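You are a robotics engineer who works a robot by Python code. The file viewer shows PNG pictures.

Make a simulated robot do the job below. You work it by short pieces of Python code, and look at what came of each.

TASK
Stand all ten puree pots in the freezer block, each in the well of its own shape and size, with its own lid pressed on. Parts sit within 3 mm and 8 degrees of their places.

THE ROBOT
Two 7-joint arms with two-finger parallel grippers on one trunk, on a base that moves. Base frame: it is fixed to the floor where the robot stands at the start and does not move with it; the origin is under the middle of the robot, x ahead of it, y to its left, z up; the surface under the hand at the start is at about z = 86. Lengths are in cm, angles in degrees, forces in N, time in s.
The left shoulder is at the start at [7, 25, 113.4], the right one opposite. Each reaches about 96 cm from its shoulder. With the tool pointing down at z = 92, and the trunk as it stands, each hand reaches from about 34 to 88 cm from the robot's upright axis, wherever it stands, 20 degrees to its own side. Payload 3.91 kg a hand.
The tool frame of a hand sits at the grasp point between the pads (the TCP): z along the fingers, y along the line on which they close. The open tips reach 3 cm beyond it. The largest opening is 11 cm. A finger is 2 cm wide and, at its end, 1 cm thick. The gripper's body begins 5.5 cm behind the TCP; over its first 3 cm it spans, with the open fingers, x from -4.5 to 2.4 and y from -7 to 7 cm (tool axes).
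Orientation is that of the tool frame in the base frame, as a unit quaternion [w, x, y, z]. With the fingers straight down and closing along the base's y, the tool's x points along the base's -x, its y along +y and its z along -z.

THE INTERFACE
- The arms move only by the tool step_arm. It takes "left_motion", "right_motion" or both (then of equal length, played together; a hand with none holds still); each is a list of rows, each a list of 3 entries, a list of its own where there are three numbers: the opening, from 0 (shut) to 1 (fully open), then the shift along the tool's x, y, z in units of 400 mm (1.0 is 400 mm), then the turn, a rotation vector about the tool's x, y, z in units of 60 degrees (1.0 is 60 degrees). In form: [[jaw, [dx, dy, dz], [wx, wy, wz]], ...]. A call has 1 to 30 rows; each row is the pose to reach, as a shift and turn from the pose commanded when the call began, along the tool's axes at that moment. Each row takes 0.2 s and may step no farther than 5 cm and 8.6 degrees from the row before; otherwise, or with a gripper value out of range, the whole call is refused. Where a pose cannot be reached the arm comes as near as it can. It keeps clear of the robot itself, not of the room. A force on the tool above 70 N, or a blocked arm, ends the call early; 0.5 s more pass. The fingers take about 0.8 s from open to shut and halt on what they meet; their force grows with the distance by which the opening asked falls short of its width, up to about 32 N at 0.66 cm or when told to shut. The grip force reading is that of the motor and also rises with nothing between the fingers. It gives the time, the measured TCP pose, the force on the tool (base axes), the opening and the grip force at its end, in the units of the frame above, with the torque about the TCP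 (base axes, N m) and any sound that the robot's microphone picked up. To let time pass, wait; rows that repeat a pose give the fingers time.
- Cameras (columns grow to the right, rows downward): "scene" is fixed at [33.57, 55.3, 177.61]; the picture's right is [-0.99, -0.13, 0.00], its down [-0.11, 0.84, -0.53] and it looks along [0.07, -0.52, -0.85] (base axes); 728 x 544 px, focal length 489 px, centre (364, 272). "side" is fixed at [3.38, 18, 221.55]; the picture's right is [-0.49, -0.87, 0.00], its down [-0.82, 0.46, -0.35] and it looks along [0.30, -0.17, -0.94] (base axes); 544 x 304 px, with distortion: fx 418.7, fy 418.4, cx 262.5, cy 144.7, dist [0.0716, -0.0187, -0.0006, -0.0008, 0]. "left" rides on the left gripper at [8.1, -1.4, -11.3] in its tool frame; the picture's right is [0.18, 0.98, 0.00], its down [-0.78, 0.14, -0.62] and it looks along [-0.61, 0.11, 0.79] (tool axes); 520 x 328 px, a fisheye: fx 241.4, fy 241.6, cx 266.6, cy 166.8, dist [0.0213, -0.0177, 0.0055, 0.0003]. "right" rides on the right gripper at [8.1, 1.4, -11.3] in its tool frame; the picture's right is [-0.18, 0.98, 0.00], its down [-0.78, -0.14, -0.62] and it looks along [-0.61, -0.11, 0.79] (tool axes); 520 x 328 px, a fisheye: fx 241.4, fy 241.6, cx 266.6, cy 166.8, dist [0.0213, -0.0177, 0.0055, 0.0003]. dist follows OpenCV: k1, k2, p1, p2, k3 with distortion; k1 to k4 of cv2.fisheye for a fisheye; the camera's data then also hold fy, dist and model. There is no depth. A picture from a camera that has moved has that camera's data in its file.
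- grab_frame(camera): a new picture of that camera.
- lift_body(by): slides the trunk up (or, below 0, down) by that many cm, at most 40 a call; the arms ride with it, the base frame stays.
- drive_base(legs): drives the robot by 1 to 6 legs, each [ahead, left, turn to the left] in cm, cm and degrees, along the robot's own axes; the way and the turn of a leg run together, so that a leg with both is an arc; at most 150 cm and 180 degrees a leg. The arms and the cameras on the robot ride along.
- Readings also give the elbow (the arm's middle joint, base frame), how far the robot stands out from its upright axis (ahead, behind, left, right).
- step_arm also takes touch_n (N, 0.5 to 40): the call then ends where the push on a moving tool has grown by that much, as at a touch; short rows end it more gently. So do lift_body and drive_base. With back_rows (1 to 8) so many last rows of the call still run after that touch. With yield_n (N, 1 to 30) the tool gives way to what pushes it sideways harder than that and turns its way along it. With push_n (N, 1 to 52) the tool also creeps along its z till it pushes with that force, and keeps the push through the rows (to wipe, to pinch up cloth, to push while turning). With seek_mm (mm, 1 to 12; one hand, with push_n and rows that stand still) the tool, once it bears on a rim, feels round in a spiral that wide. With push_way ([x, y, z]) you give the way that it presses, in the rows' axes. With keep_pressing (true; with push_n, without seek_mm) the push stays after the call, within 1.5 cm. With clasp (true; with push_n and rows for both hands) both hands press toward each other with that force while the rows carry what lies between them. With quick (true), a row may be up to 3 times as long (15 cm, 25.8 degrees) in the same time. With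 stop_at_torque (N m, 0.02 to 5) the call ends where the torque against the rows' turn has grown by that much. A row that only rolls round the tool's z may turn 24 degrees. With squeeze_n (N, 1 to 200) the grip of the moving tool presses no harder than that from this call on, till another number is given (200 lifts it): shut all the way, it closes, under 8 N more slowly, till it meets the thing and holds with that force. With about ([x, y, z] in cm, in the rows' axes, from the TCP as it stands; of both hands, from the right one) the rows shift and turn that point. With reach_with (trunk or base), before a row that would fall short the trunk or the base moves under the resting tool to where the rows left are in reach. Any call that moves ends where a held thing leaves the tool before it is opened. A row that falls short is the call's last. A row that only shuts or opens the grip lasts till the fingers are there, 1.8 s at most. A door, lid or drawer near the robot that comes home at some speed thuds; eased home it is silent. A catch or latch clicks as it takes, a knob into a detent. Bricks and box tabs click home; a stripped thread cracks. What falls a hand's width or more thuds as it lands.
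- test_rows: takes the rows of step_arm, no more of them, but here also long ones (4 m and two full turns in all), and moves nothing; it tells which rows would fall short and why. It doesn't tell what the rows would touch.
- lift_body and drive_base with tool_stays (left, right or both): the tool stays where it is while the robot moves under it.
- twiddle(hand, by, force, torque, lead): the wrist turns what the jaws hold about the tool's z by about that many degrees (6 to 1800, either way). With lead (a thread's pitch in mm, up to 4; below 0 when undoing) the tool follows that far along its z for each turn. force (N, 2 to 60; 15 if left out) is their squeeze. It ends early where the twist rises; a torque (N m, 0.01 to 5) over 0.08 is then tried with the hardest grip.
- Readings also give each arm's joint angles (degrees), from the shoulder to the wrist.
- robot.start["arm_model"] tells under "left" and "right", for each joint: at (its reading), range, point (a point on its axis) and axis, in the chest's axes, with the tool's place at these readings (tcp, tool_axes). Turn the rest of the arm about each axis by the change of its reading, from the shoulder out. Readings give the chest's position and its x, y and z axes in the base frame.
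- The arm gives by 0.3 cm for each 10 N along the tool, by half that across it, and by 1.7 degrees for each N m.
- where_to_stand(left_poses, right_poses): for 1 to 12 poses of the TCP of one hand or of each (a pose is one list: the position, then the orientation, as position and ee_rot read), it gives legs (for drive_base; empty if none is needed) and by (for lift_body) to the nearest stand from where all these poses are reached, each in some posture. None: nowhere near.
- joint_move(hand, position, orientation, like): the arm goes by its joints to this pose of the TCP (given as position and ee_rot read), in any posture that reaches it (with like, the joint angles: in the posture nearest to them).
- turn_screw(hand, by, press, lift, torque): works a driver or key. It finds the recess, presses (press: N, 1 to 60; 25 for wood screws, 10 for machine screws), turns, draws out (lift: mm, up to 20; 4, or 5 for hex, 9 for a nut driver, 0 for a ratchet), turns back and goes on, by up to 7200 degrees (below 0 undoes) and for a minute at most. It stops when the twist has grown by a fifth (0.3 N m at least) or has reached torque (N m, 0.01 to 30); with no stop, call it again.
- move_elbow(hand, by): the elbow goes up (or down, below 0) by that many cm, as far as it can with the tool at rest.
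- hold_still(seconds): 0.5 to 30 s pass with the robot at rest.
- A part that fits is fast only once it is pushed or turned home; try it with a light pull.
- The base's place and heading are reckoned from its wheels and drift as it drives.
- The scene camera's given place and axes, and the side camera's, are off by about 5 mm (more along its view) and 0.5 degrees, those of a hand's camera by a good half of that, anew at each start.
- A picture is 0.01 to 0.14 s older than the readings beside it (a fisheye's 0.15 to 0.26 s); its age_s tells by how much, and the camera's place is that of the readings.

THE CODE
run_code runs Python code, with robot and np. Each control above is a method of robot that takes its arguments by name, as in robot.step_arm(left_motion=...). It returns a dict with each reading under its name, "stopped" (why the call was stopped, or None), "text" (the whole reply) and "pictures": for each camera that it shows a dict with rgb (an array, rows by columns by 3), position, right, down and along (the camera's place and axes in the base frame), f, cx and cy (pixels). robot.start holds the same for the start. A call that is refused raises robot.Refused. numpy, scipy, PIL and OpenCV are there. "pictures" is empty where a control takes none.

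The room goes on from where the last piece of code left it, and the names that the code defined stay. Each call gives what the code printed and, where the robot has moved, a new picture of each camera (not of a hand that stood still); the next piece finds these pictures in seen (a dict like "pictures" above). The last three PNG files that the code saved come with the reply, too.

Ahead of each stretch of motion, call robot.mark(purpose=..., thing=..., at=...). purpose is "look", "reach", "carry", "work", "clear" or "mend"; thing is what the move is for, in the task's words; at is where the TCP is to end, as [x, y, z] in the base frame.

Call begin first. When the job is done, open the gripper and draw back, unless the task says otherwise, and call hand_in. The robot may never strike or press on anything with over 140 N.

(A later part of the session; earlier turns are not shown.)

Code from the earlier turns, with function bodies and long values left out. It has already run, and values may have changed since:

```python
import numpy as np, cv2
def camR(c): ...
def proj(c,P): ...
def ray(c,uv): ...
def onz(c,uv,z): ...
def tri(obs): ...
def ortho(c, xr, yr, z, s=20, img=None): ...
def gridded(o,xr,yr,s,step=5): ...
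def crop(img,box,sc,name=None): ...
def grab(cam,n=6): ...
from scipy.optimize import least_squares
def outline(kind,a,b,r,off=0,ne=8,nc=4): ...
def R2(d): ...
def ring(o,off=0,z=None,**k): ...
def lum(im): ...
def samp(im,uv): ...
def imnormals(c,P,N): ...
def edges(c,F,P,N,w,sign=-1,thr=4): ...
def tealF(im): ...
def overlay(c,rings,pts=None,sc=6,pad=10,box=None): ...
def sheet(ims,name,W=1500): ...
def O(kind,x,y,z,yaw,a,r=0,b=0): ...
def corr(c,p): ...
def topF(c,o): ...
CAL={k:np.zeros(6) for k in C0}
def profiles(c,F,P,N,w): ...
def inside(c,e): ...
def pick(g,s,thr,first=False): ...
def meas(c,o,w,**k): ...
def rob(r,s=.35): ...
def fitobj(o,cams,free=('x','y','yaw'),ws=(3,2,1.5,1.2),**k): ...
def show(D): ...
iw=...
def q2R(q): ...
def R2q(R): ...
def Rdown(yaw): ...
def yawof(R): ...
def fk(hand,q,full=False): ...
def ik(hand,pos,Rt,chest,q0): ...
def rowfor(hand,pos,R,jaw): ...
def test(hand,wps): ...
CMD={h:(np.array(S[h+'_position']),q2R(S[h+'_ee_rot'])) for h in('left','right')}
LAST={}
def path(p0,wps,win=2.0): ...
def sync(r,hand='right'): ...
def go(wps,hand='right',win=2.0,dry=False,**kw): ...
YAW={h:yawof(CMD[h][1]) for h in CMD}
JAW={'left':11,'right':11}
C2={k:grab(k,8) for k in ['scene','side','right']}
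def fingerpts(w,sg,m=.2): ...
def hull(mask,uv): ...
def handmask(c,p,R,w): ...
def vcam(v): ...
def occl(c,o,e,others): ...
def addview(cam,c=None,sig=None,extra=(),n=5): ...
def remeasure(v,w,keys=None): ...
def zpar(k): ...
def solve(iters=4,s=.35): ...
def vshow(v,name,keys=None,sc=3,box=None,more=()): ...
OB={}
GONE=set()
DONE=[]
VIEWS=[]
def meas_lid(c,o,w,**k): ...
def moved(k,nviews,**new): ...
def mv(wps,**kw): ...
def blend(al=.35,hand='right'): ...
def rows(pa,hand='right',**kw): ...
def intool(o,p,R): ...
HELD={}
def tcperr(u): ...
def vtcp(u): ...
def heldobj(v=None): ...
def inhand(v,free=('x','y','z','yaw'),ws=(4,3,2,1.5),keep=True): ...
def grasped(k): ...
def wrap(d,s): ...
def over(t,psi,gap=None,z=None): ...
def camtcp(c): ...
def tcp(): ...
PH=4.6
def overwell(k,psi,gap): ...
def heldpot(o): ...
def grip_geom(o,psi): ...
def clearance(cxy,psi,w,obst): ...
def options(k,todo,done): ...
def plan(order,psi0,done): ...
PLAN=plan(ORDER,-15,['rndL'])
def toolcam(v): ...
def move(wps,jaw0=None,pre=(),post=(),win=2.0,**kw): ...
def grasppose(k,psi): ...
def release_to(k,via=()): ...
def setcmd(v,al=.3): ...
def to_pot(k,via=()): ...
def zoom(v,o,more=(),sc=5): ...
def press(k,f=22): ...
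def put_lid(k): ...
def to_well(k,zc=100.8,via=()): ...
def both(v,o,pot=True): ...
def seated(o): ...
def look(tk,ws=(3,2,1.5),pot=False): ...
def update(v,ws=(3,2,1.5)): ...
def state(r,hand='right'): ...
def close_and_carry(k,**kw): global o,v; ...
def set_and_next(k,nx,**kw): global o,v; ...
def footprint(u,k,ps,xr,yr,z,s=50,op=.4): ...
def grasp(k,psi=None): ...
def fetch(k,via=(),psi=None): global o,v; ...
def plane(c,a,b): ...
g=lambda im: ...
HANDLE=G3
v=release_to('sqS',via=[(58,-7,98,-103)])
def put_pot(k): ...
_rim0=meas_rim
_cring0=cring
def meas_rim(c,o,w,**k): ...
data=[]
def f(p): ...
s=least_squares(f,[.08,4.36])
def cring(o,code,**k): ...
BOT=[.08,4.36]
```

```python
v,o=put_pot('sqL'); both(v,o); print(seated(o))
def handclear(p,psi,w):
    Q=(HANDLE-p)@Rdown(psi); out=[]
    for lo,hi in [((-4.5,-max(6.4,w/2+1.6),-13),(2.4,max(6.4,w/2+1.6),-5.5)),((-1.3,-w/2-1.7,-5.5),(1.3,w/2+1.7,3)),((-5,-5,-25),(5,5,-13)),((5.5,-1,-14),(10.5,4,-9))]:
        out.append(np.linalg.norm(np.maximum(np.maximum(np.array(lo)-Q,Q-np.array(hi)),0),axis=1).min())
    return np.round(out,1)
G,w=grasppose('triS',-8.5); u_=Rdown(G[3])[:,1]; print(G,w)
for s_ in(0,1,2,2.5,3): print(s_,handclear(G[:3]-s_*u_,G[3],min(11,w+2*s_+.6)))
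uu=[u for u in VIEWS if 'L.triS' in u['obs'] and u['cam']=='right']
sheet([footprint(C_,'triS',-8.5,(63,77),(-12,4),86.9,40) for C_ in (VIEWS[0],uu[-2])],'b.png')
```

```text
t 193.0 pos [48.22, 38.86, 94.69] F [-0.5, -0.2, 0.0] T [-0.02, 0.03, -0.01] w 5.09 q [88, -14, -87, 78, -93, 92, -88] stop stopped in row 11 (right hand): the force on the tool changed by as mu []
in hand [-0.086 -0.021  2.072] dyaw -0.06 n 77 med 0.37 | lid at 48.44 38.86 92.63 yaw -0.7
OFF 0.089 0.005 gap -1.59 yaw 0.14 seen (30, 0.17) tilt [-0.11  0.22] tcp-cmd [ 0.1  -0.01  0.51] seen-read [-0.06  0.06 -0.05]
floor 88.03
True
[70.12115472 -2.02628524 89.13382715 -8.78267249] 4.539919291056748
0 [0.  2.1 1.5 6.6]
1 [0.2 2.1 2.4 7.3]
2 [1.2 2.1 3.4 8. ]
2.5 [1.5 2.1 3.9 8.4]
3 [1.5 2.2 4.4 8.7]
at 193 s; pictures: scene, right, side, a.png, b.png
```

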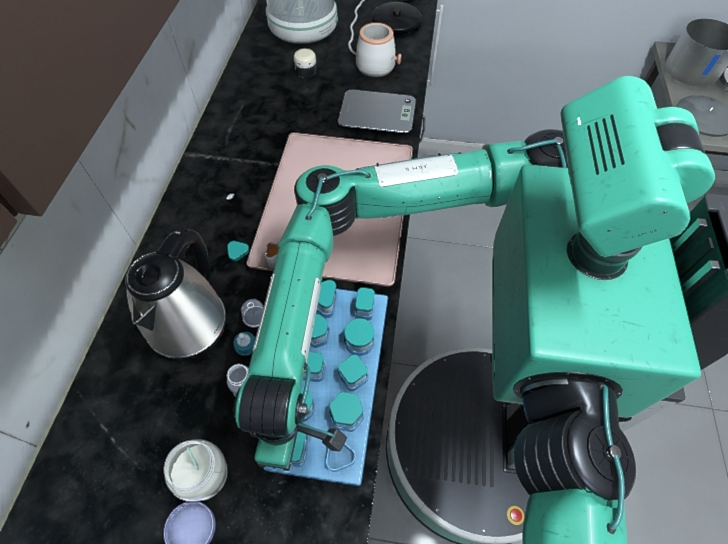

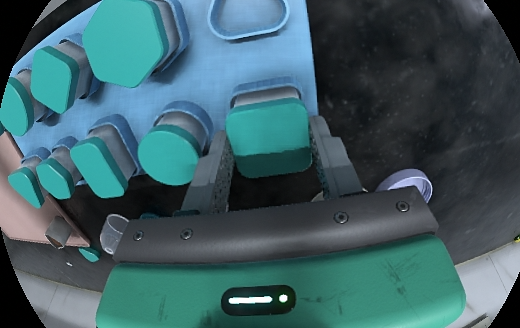

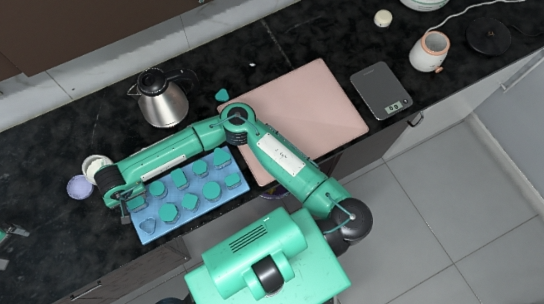

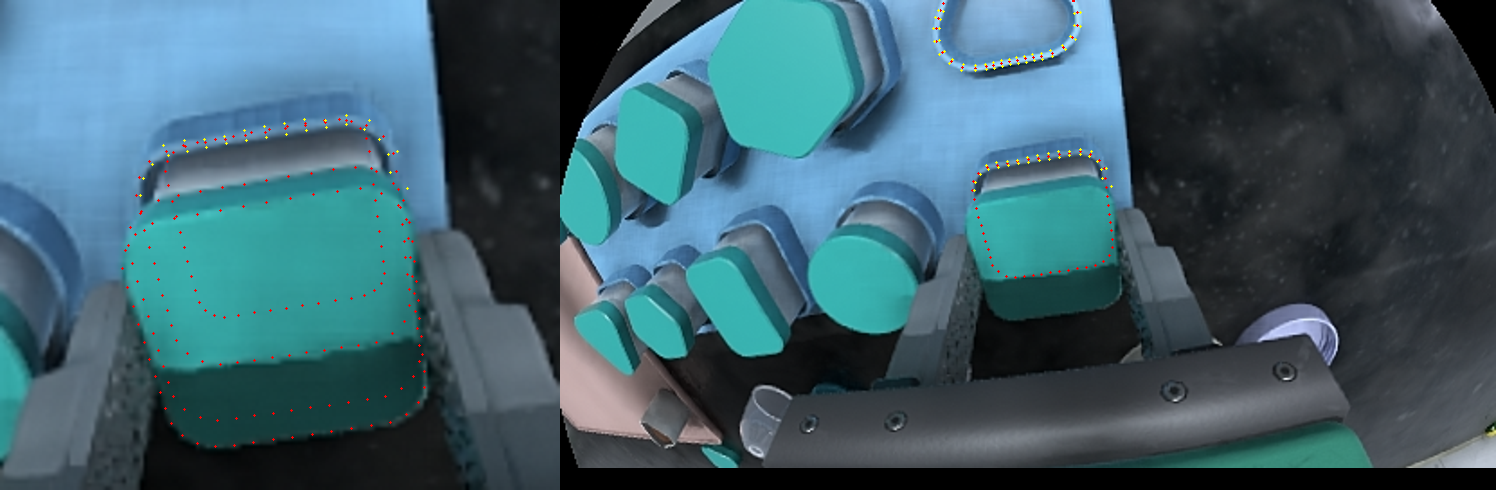

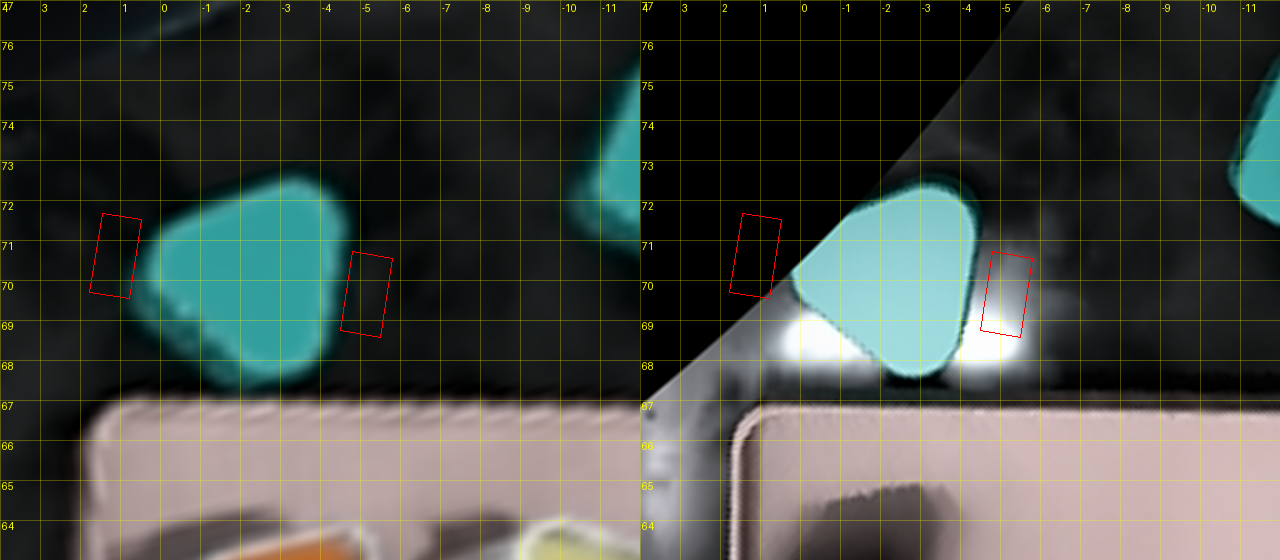

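```python
p=CMD['right'][0].copy(); ps=YAW['right']; w0=LAST['right_grip_width']+.8
DONE.append(dict(heldobj(),h=PH)); GONE.add('W.sqL')
S_=2.0; Gc=G[:3]-S_*u_; wo=w+2*S_+.7
wps=[(p[0],p[1],p[2]+3.6,ps,w0,2),(54,-1,98,-6,wo),(61,-6.5,97.5,G[3],wo,4),(Gc[0],Gc[1],96,G[3],wo,3),(Gc[0],Gc[1],93.5,G[3],wo,1.3)]
pa=path(list(p)+[ps,w0],wps); cl=np.array([handclear(a[:3],a[3],a[4]) for a in pa]); print(len(pa),cl.min(0))
assert cl.min()>1
robot.mark(purpose='clear',thing='large square pot',at=p.tolist())
rows([(*p,ps,w0)])
robot.mark(purpose='reach',thing='lid of the small triangular pot',at=Gc.tolist())
move(wps)
v=addview('right'); update(v,(4,3,2,1.5)); print(v['res']); setcmd(v); show({k:OB[k] for k in['L.triS','P.triS']}); print(vtcp(v)[0],Gc)
vshow(v,'b.png',sc=2.5,box=(0,0,520,260))
sheet([crop(g(grab('scene',4)['rgb']),(140,150,300,290),4.5),crop(g(grab('side',4)['rgb']),(150,30,270,130),6)],'a.png')
```

```text
20 [1.5 1.7 5.2 8. ]
t 193.7 pos [48.25, 38.84, 94.68] F [0.2, 0.6, -0.5] T [0.01, 0.02, 0.02] w 5.92 q [88, -14, -87, 78, -93, 92, -88] stop  []
t 198.0 pos [69.71, -3.99, 93.34] F [0.4, 0.2, -0.4] T [0.02, -0.02, 0.0] w 9.01 q [85, 33, -83, 81, -95, 93, -123] stop  []
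{'L.triS': (43, 0.17), 'P.triS': (22, 0.12)}
L.triS x=70.12 y=-2.34 z=86.95 yaw=-98.84 a=1.94 b=0.00 r=1.26 h=0.91
P.triS x=60.73 y=-0.91 z=90.79 yaw=12.67 a=1.55 b=0.00 r=0.88 t=0.15
[69.83297036 -3.99446136 93.72746986] [69.81578079 -4.00283445 89.13382715]
at 198 s; pictures: scene, right, side, b.png, a.png
```

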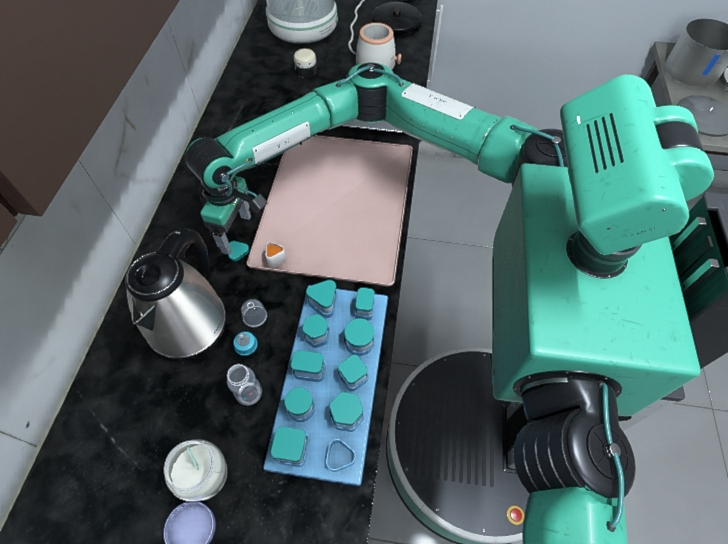

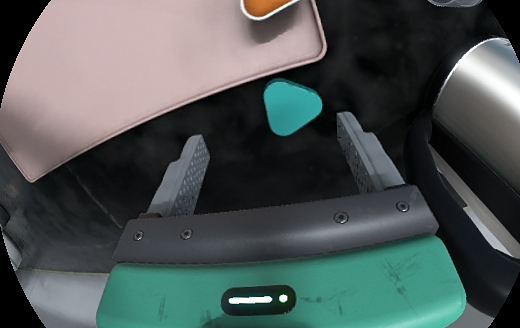

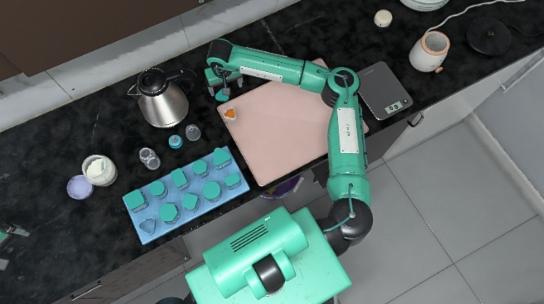

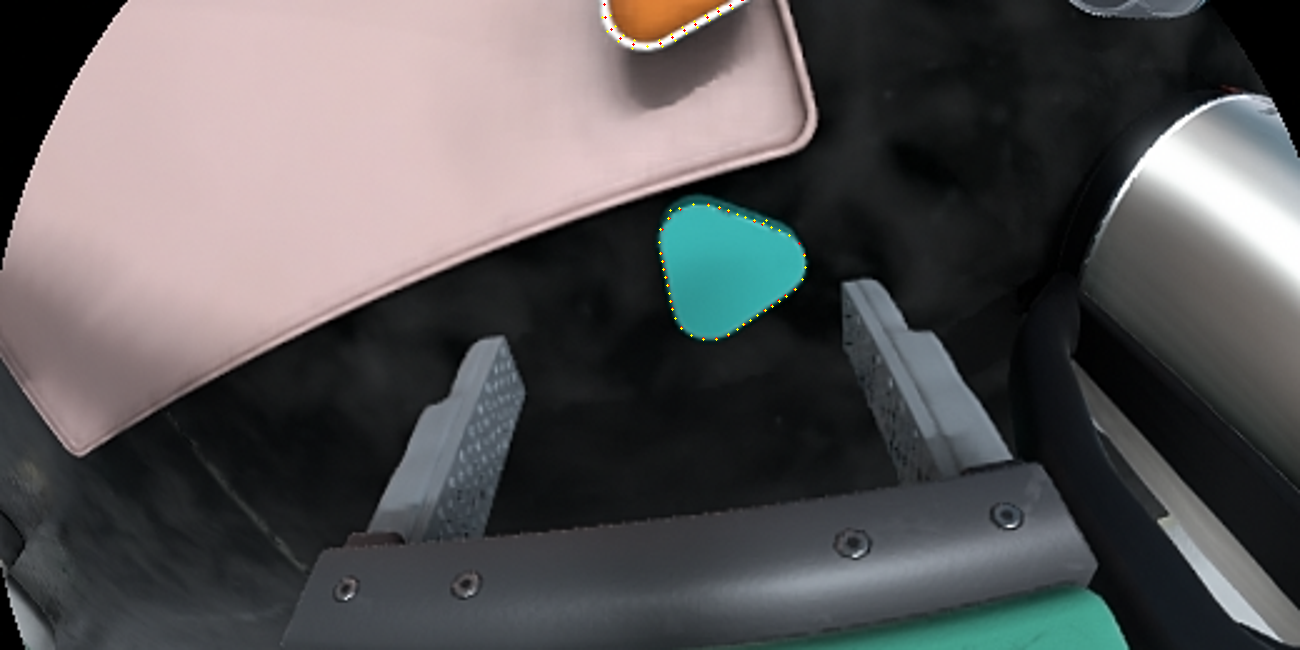

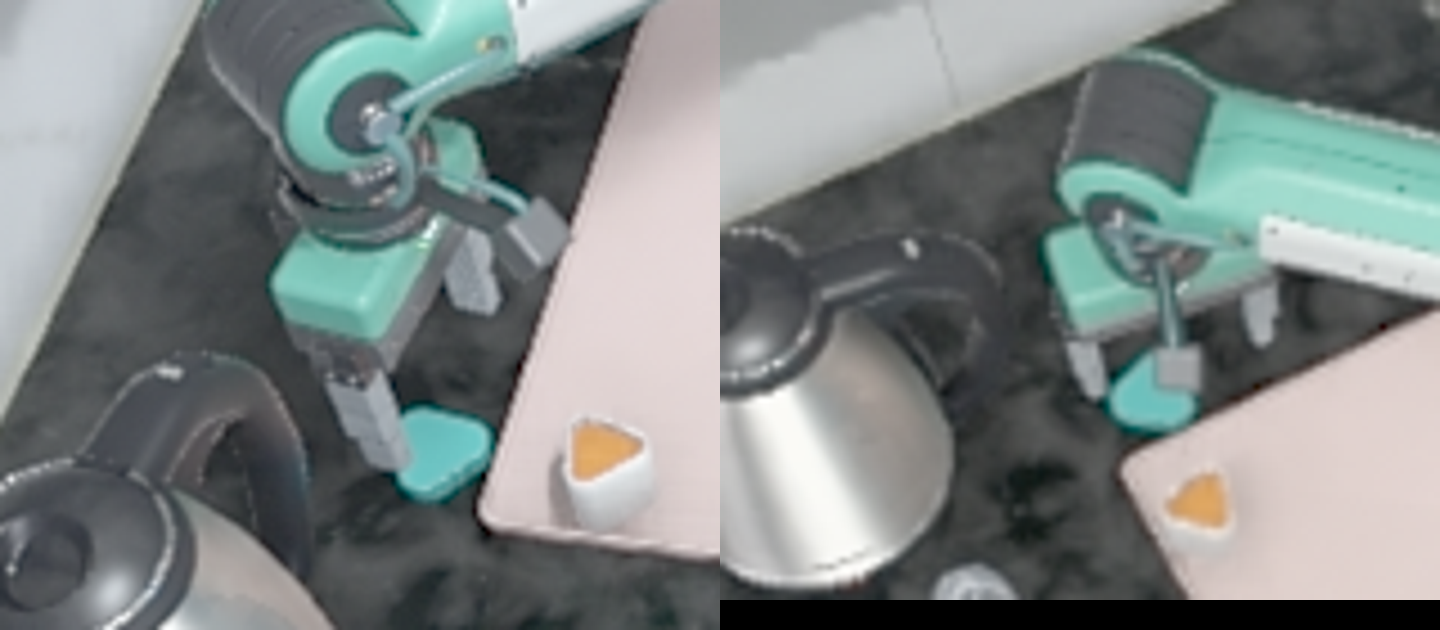

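```python
G,w=grasppose('triS',YAW['right']); u_=Rdown(G[3])[:,1]; Gc=G[:3]-1.9*u_; G4=(*Gc,G[3]); wo=JAW['right']
r=move([(Gc[0],Gc[1],Gc[2]+2.2,G[3],wo,1.5),(Gc[0],Gc[1],Gc[2]+.3,G[3],wo,1.2),(*G4,wo,.4)],post=[(*G4,j) for j in(8.3,7.4,6.5,5.6,4.8,0)],win=1.5)
p,R=tcp(); o=dict(OB['L.triS']); o['x']-=1.9*u_[0]; o['y']-=1.9*u_[1]
HELD.update(k='L.triS',q=intool(o,p,R),dyaw=o['yaw']-yawof(R)); GONE.add('L.triS')
v=addview('right',extra=[heldobj()],sz=.07); update(v,(3,1.5)); o=inhand(v); HELD['q'][2]+=.7*(o['z']-OB['L.triS']['z']); o=inhand(v,('x','y','yaw','a')); setcmd(v); print(w,v['res'],vtcp(v)[0])
zoom(v,o).save('a.png')
```

```text
t 201.6 pos [69.73, -4.05, 89.23] F [-0.7, 0.1, 0.0] T [0.0, -0.01, 0.05] w 4.45 q [82, 33, -85, 81, -97, 90, -123] stop  []
in hand [ 0.018 -0.366  2.227] dyaw -89.85 n 56 med 0.17 | lid at 69.80 -4.33 87.02 yaw -98.8
in hand [-0.011 -0.37   2.274] dyaw -89.85 n 56 med 0.17 | lid at 69.82 -4.33 86.97 yaw -98.8
4.538629231625958 {'P.triS': (21, 0.09)} [69.86595002 -3.95691926 89.24081562]
at 202 s; pictures: scene, right, side, a.png
```

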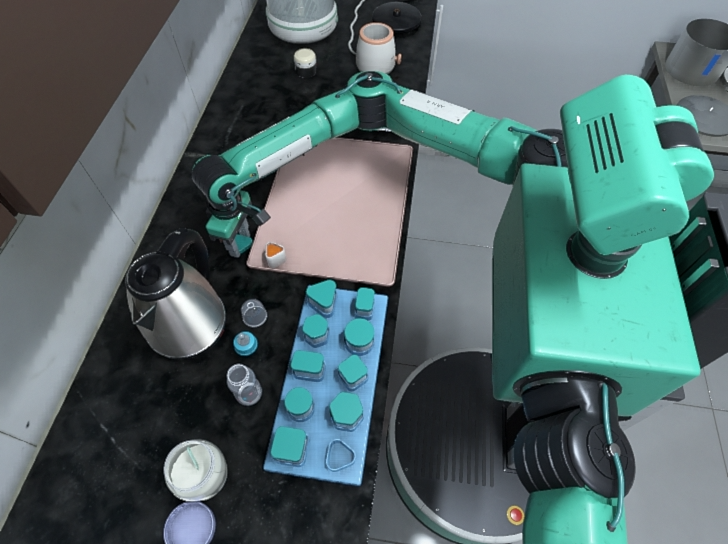

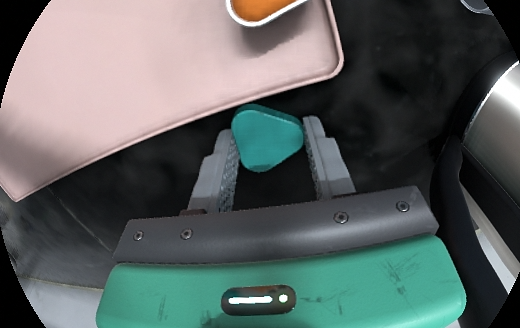

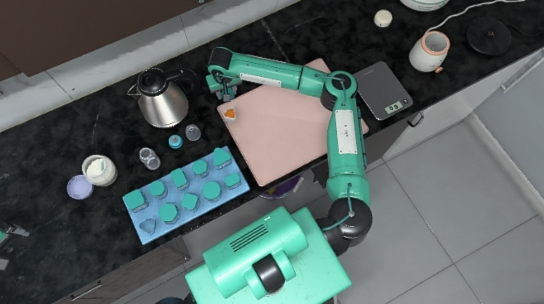

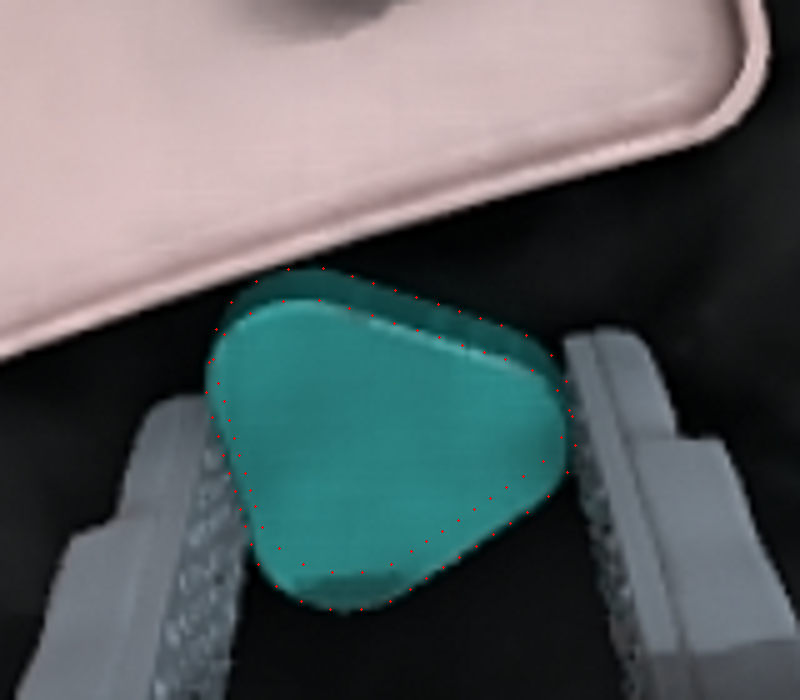

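```python
PLAN['triS']=(-8.5,-17,-30.9); via=[(64,-4.3,97.8,-14)]
T=over(OB['P.triS'],-17,3.2); p=CMD['right'][0]
pa=path(list(p)+[YAW['right'],0],[(p[0],p[1],96.6,YAW['right'],0,3),(*via[0],0),(T[0],T[1],T[2]+1.2,T[3],0),(T[0],T[1],93,T[3],0)])
cl=np.array([handclear(a[:3],a[3],4.5) for a in pa]); print(cl.min(0)); assert cl.min()>.9
v,o=to_pot('triS',via); print(v['res']); both(v,o,False)
```

```text
[1.2 3.8 3.5 7.9]
t 203.7 pos [60.56, -0.58, 97.04] F [0.9, -0.5, -0.2] T [0.01, -0.01, -0.02] w 4.45 q [87, 37, -82, 100, -91, 96, -100] stop  []
in hand [-0.018 -0.379  2.275] dyaw -89.95 n 80 med 0.11 | lid at 60.63 -0.93 94.96 yaw -107.5
OFF -0.097 -0.025 gap 3.26 yaw -0.13 seen (17, 0.06) tilt [-0.03 -0.07] tcp-cmd [-0.1  -0.01  0.06] seen-read [ 0.02 -0.02  0.19]
{'P.triS': (17, 0.06)}
at 204 s; pictures: scene, right, side, a.png
```

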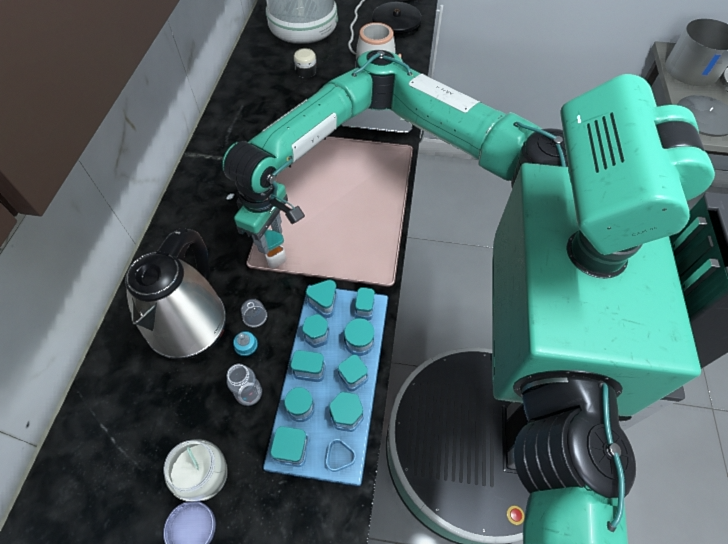

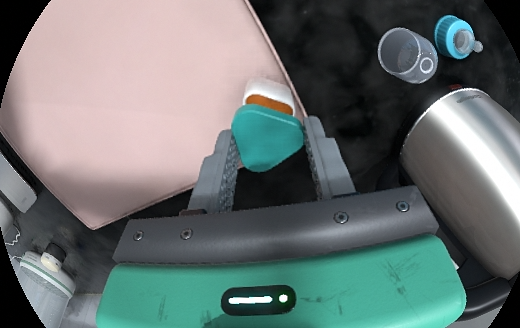

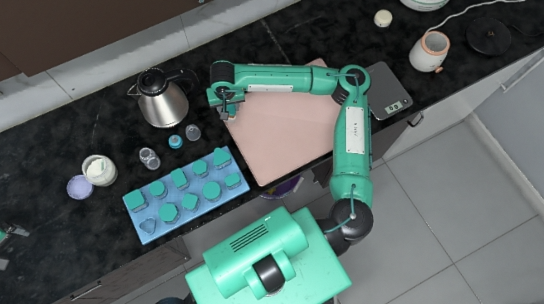

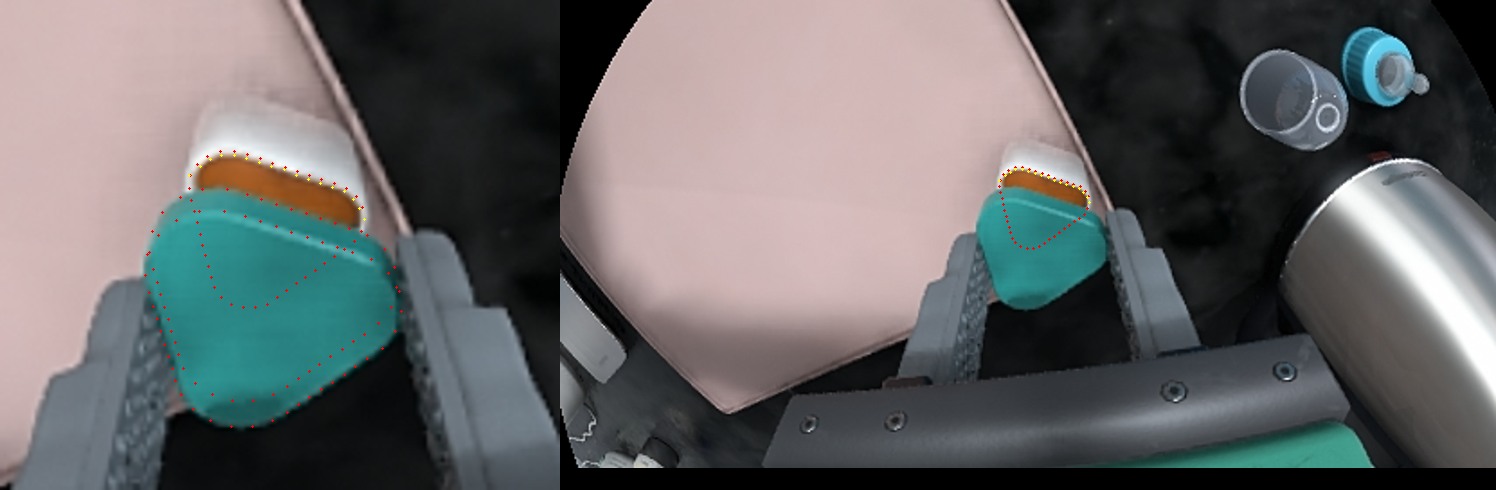

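```python
close_and_carry('triS')
```

```text
t 205.0 pos [60.8, -0.45, 94.4] F [-0.5, -0.8, -0.5] T [-0.02, 0.01, -0.02] w 4.45 q [85, 37, -83, 100, -94, 94, -100] stop  []
in hand [ 0.003 -0.381  2.275] dyaw -89.88 n 80 med 0.10 | lid at 60.79 -0.83 92.06 yaw -107.5
OFF 0.061 0.080 gap 0.36 yaw -0.14 seen None tilt [-0.   -0.14] tcp-cmd [0.08 0.08 0.05] seen-read [ 0. -0.  0.]
t 206.5 pos [60.69, -0.48, 93.45] F [0.2, -0.6, -0.3] T [-0.01, 0.02, 0.01] w 4.45 q [84, 37, -84, 100, -94, 94, -100] stop  []
in hand [ 1.000e-03 -3.770e-01  2.275e+00] dyaw -89.76 n 78 med 0.10 | lid at 60.74 -0.84 91.14 yaw -107.4
OFF 0.010 0.074 gap -0.56 yaw -0.09 seen None tilt [-0.04 -0.1 ] tcp-cmd [-0.01  0.05 -0.04] seen-read [ 0.  0. -0.]
t 207.6 pos [60.83, -0.44, 93.17] F [1.4, -0.9, 23.1] T [-0.15, 0.09, 0.02] w 4.45 q [84, 37, -84, 100, -95, 93, -100] stop  ['heard: snap']
in hand [-0.006 -0.375  2.275] dyaw -89.72 n 80 med 0.10 | lid at 60.60 -0.81 91.01 yaw -107.3
OFF -0.129 0.104 gap -0.69 yaw 0.07 seen None tilt [ 0.29 -0.17] tcp-cmd [-0.16  0.03 -0.14] seen-read [-0. -0. -0.]
snapped True
t 211.6 pos [39.86, 38.98, 97.1] F [-0.4, -0.2, -0.5] T [-0.02, 0.01, 0.04] w 4.45 q [90, -15, -86, 89, -90, 93, -45] stop  []
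in hand [-0.021 -0.369  2.275] dyaw -89.96 n 54 med 0.15 | lid at 39.77 38.81 95.16 yaw -120.6
OFF -0.023 -0.148 gap 0.94 yaw 0.38 seen (18, 0.05) tilt [0.07 0.29] tcp-cmd [-0.03 -0.16  0.24] seen-read [ 0.02 -0.02  0.41]
{'W.triS': (18, 0.05)}
at 212 s; pictures: scene, right, side, b.png, a.png
```

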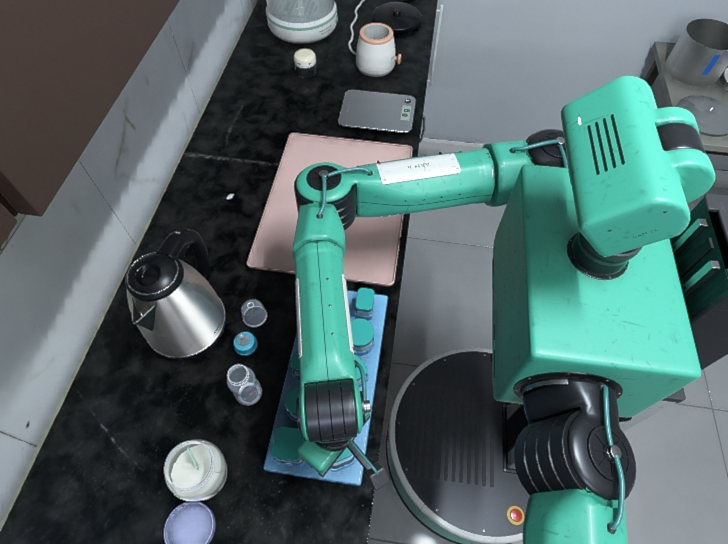

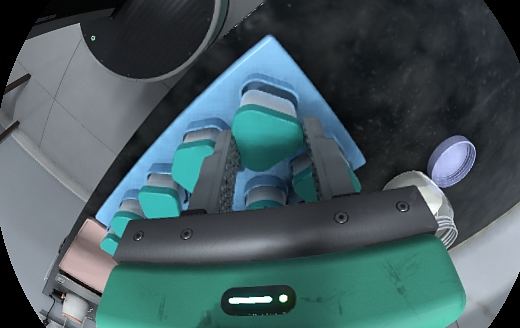

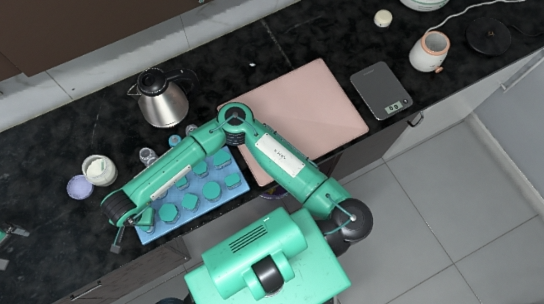

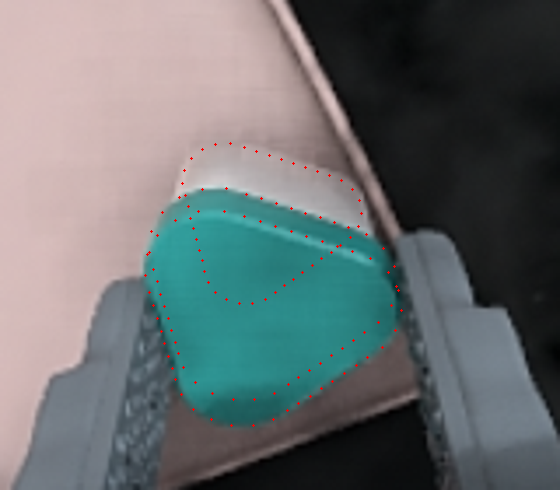

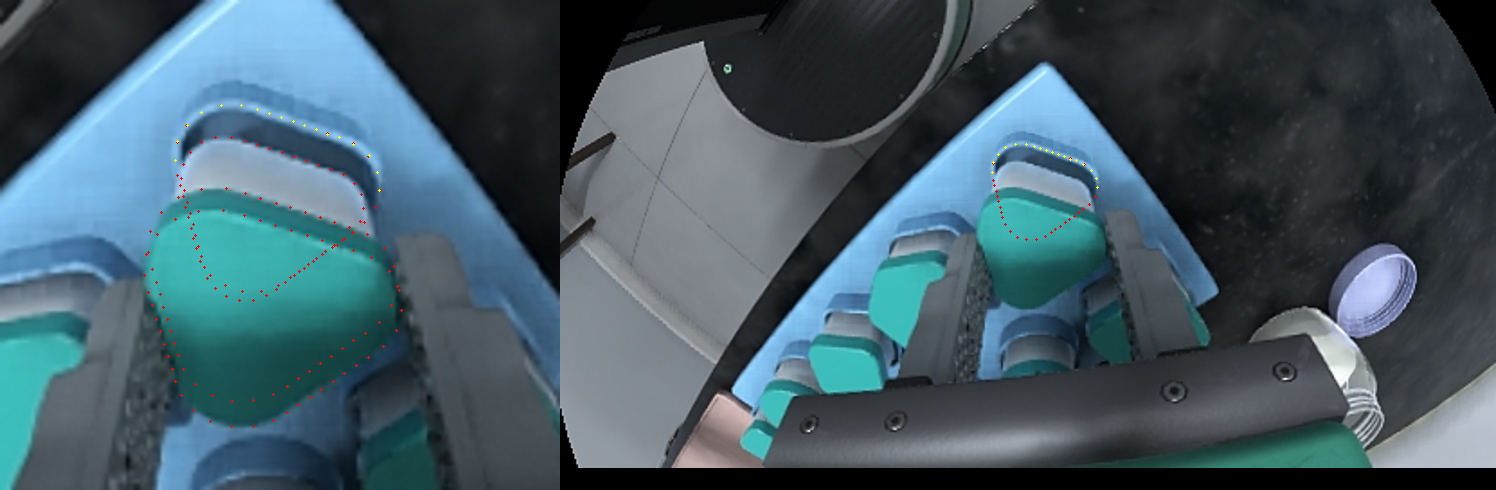

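```python
HELD['q'][0]+=.03
v,o=put_pot('triS'); both(v,o)
if seated(o):
    p=CMD['right'][0].copy(); ps=YAW['right']; w0=LAST['right_grip_width']+.9
    DONE.append(dict(heldobj(),h=PH)); GONE.add('W.triS')
    robot.mark(purpose='clear',thing='small triangular pot',at=[48,-2,108])
    rows([(*p,ps,w0)])
    move([(p[0],p[1],p[2]+4,ps,w0,2),(48,-2,108,0,11)],win=3)
```

```text
t 214.2 pos [39.93, 39.26, 94.78] F [-0.2, 0.0, 0.7] T [-0.02, 0.0, 0.0] w 4.45 q [89, -15, -88, 89, -92, 92, -45] stop stopped in row 10 (right hand): the force on the tool changed by as mu []
in hand [-0.017 -0.375  2.275] dyaw -89.87 n 54 med 0.12 | lid at 39.84 38.96 92.74 yaw -120.6
OFF 0.027 0.025 gap -1.48 yaw 0.33 seen (30, 0.15) tilt [0.07 0.21] tcp-cmd [0.02 0.02 0.63] seen-read [-0.02 -0.    0.09]
floor 88.14
t 214.9 pos [39.9, 39.24, 94.78] F [-0.7, 0.2, -0.4] T [0.02, -0.03, 0.0] w 5.37 q [89, -15, -88, 89, -92, 92, -45] stop  []
t 218.5 pos [48.01, -2.11, 107.86] F [0.2, -1.4, -0.1] T [0.01, -0.01, -0.01] w 10.94 q [99, 45, -78, 120, -75, 102, -103] stop  []
at 219 s; pictures: scene, right, side, a.png
```

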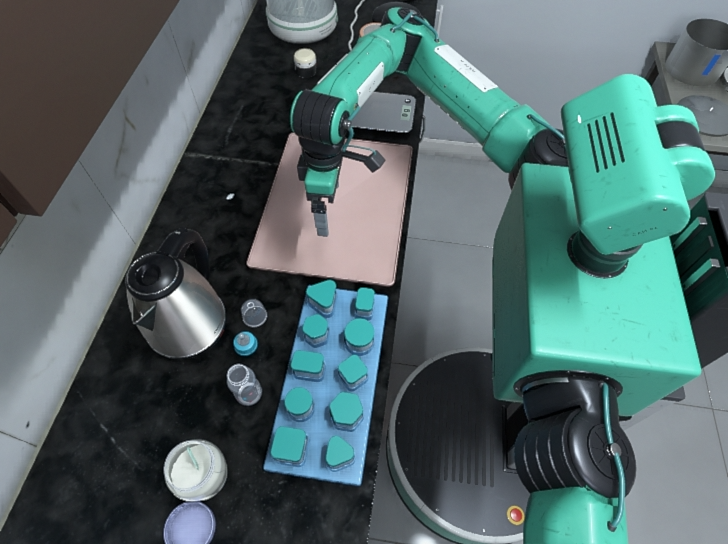

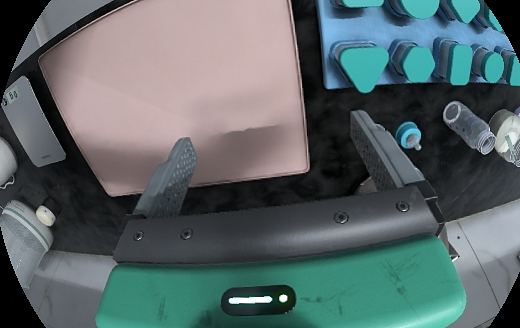

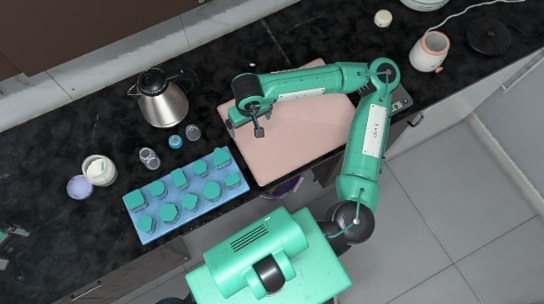

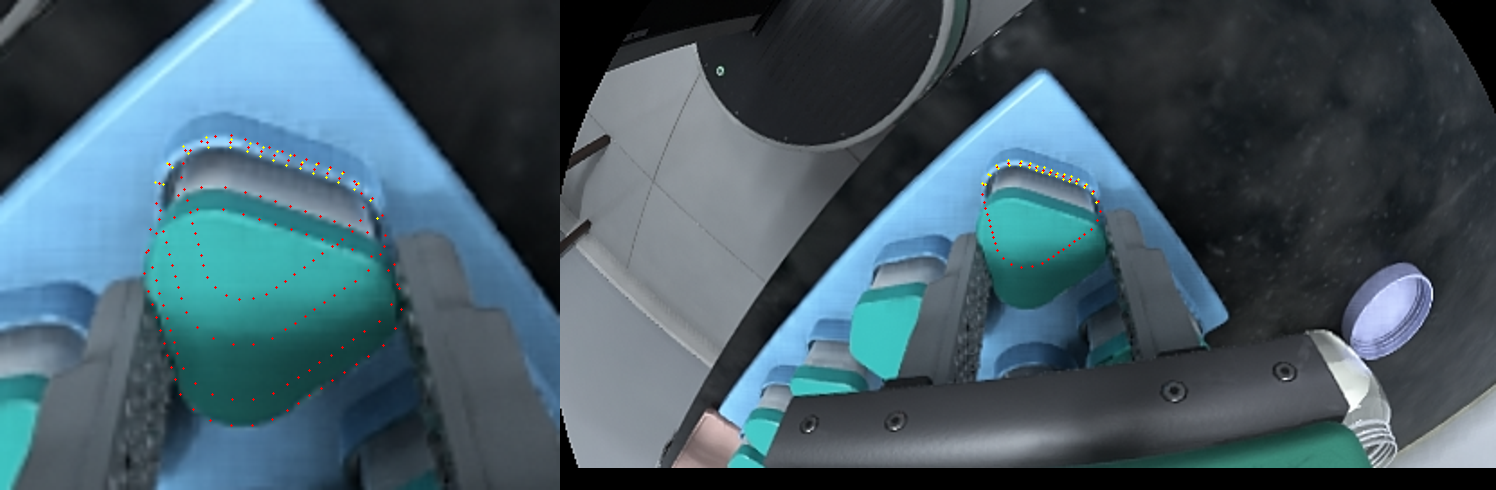

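```python
F={k:grab(k,10) for k in['scene','side','right']}; cs=[corr(F[k],CAL[k]) for k in['scene','side']]
rs=[]
for k in iw:
    W=OB['W.'+k]; o0=dict(OB['L.'+k],x=W['x'],y=W['y'],z=92.62,yaw=W['yaw']); rs.append(ring(o0)[0])
    o1,_=fitobj(o0,cs,('x','y','yaw','a','b'),(2,1.5))
    print(k,'dx %.2f dy %.2f dyaw %.1f n %d'%(o1['x']-W['x'],o1['y']-W['y'],o1['yaw']-W['yaw'],o1['n']))
sheet([overlay(cs[0],rs,sc=5,pad=18),overlay(cs[1],rs,sc=6,pad=12)],'a.png')
d=np.abs(F['scene']['rgb']-C2['scene']['rgb']).sum(-1)
crop(np.repeat(d[...,None]*1.5,3,-1),(100,0,450,544),2,'b.png')
crop(F['right']['rgb'],(300,0,520,160),6,'c.png')
```

```text
triL dx 0.06 dy -0.12 dyaw 0.8 n 57
hexS dx 0.02 dy 0.04 dyaw -0.8 n 59
recL dx 0.02 dy -0.05 dyaw 0.1 n 65
rndS dx 0.03 dy 0.02 dyaw 0.0 n 64
sqL dx 0.02 dy 0.16 dyaw 0.0 n 50
recS dx -0.04 dy 0.02 dyaw -0.5 n 71
rndL dx -0.05 dy -0.02 dyaw 0.0 n 67
sqS dx 0.02 dy 0.06 dyaw 0.5 n 61
hexL dx -0.01 dy -0.01 dyaw -1.2 n 57
triS dx 0.07 dy -0.04 dyaw -1.3 n 52
at 219 s; pictures: a.png, b.png, c.png
```

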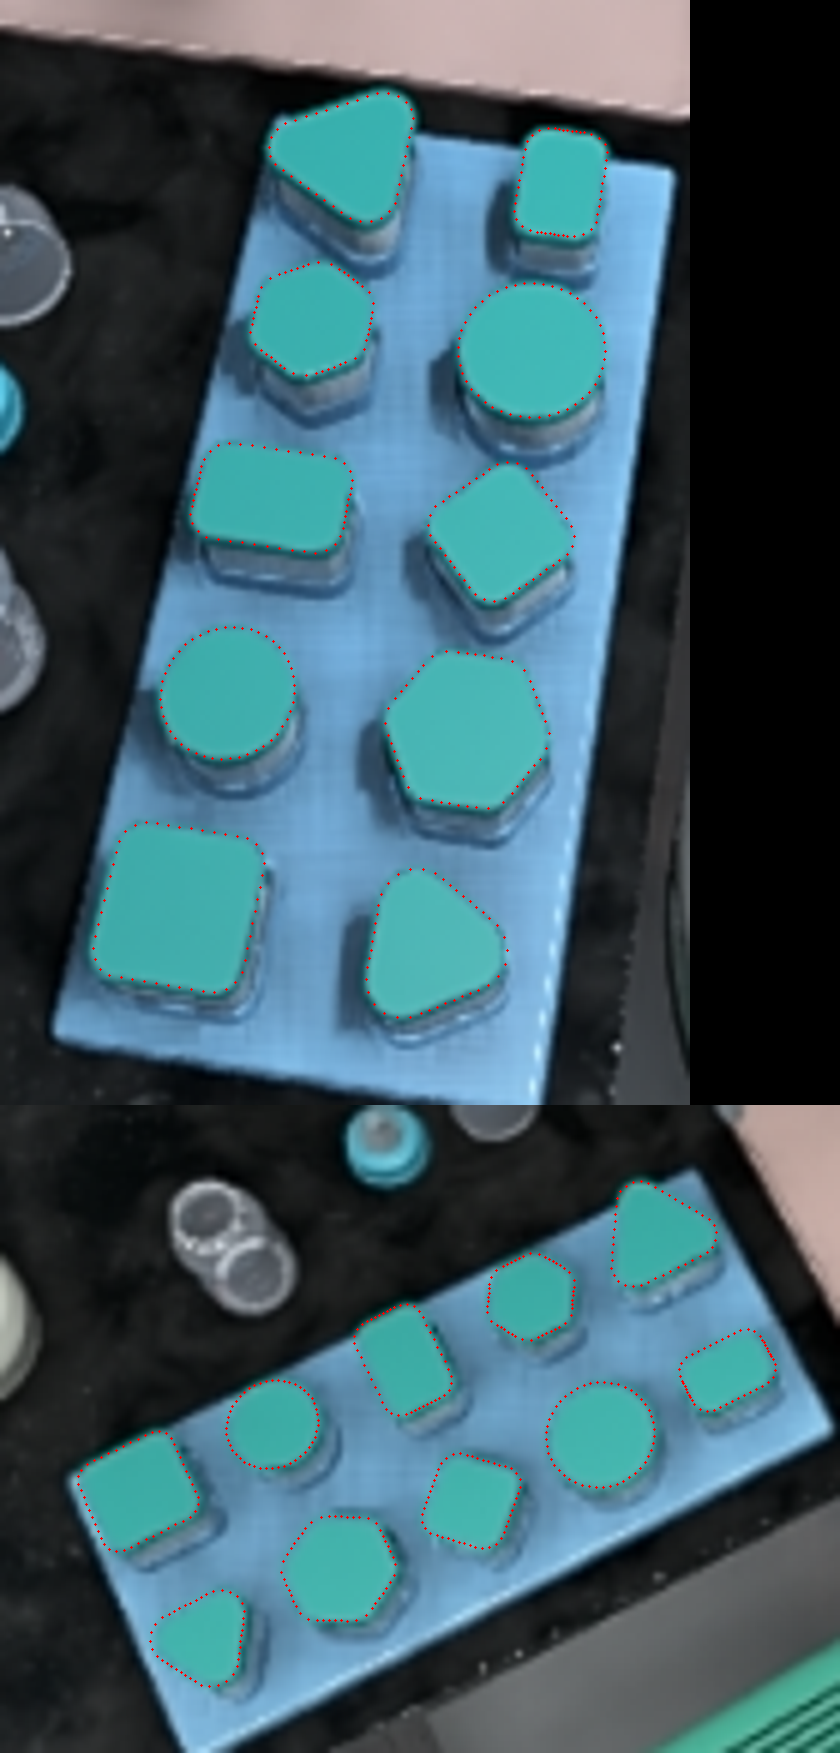

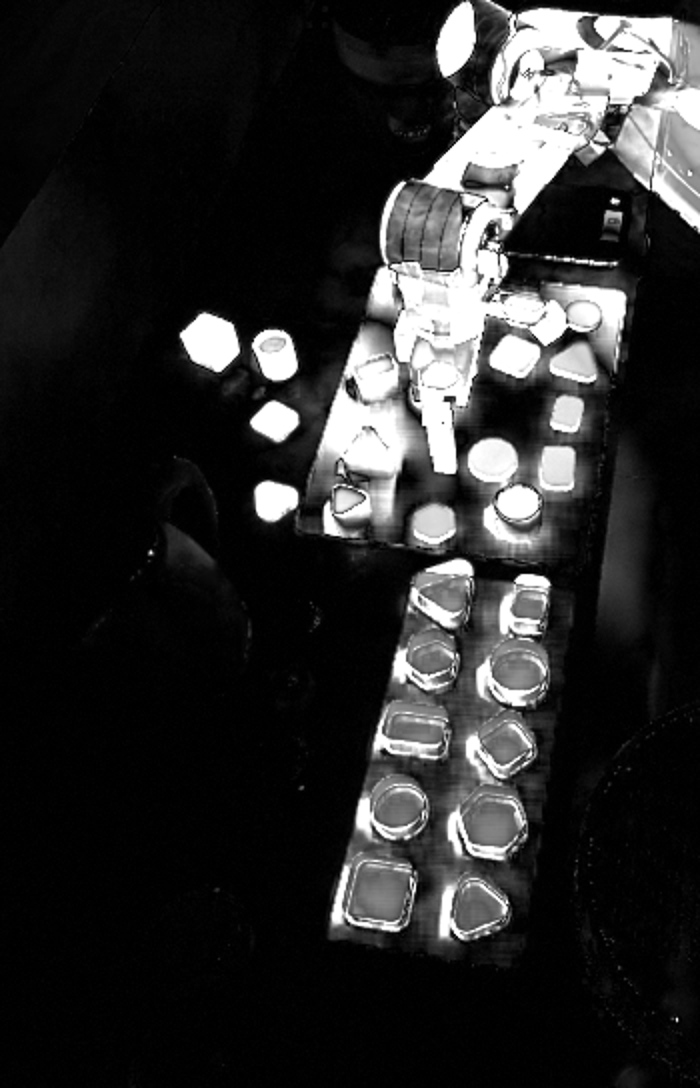

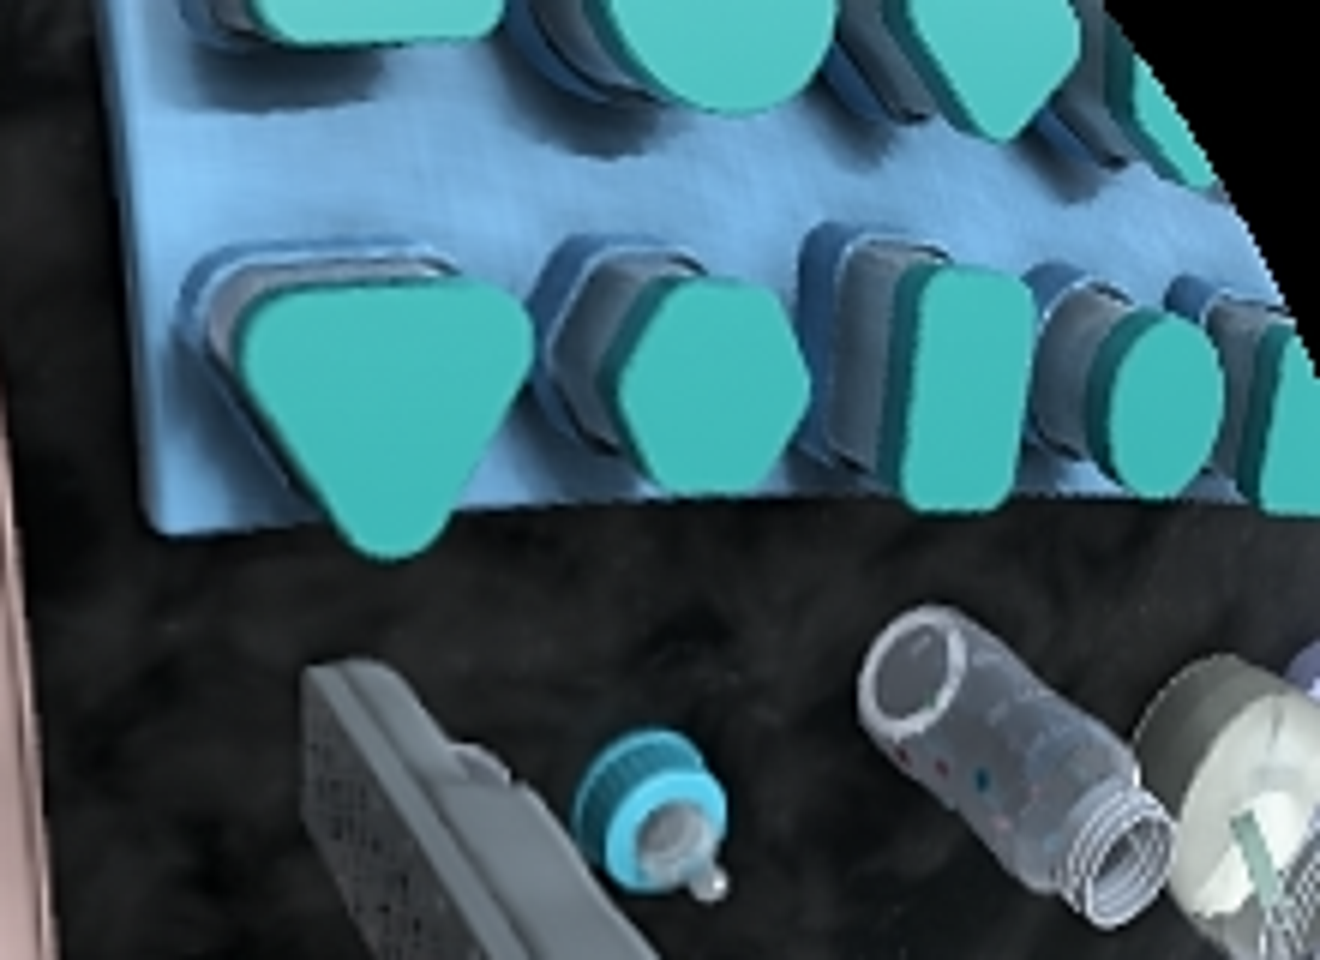

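Request:
hand_in()

```text
Handed in.
```

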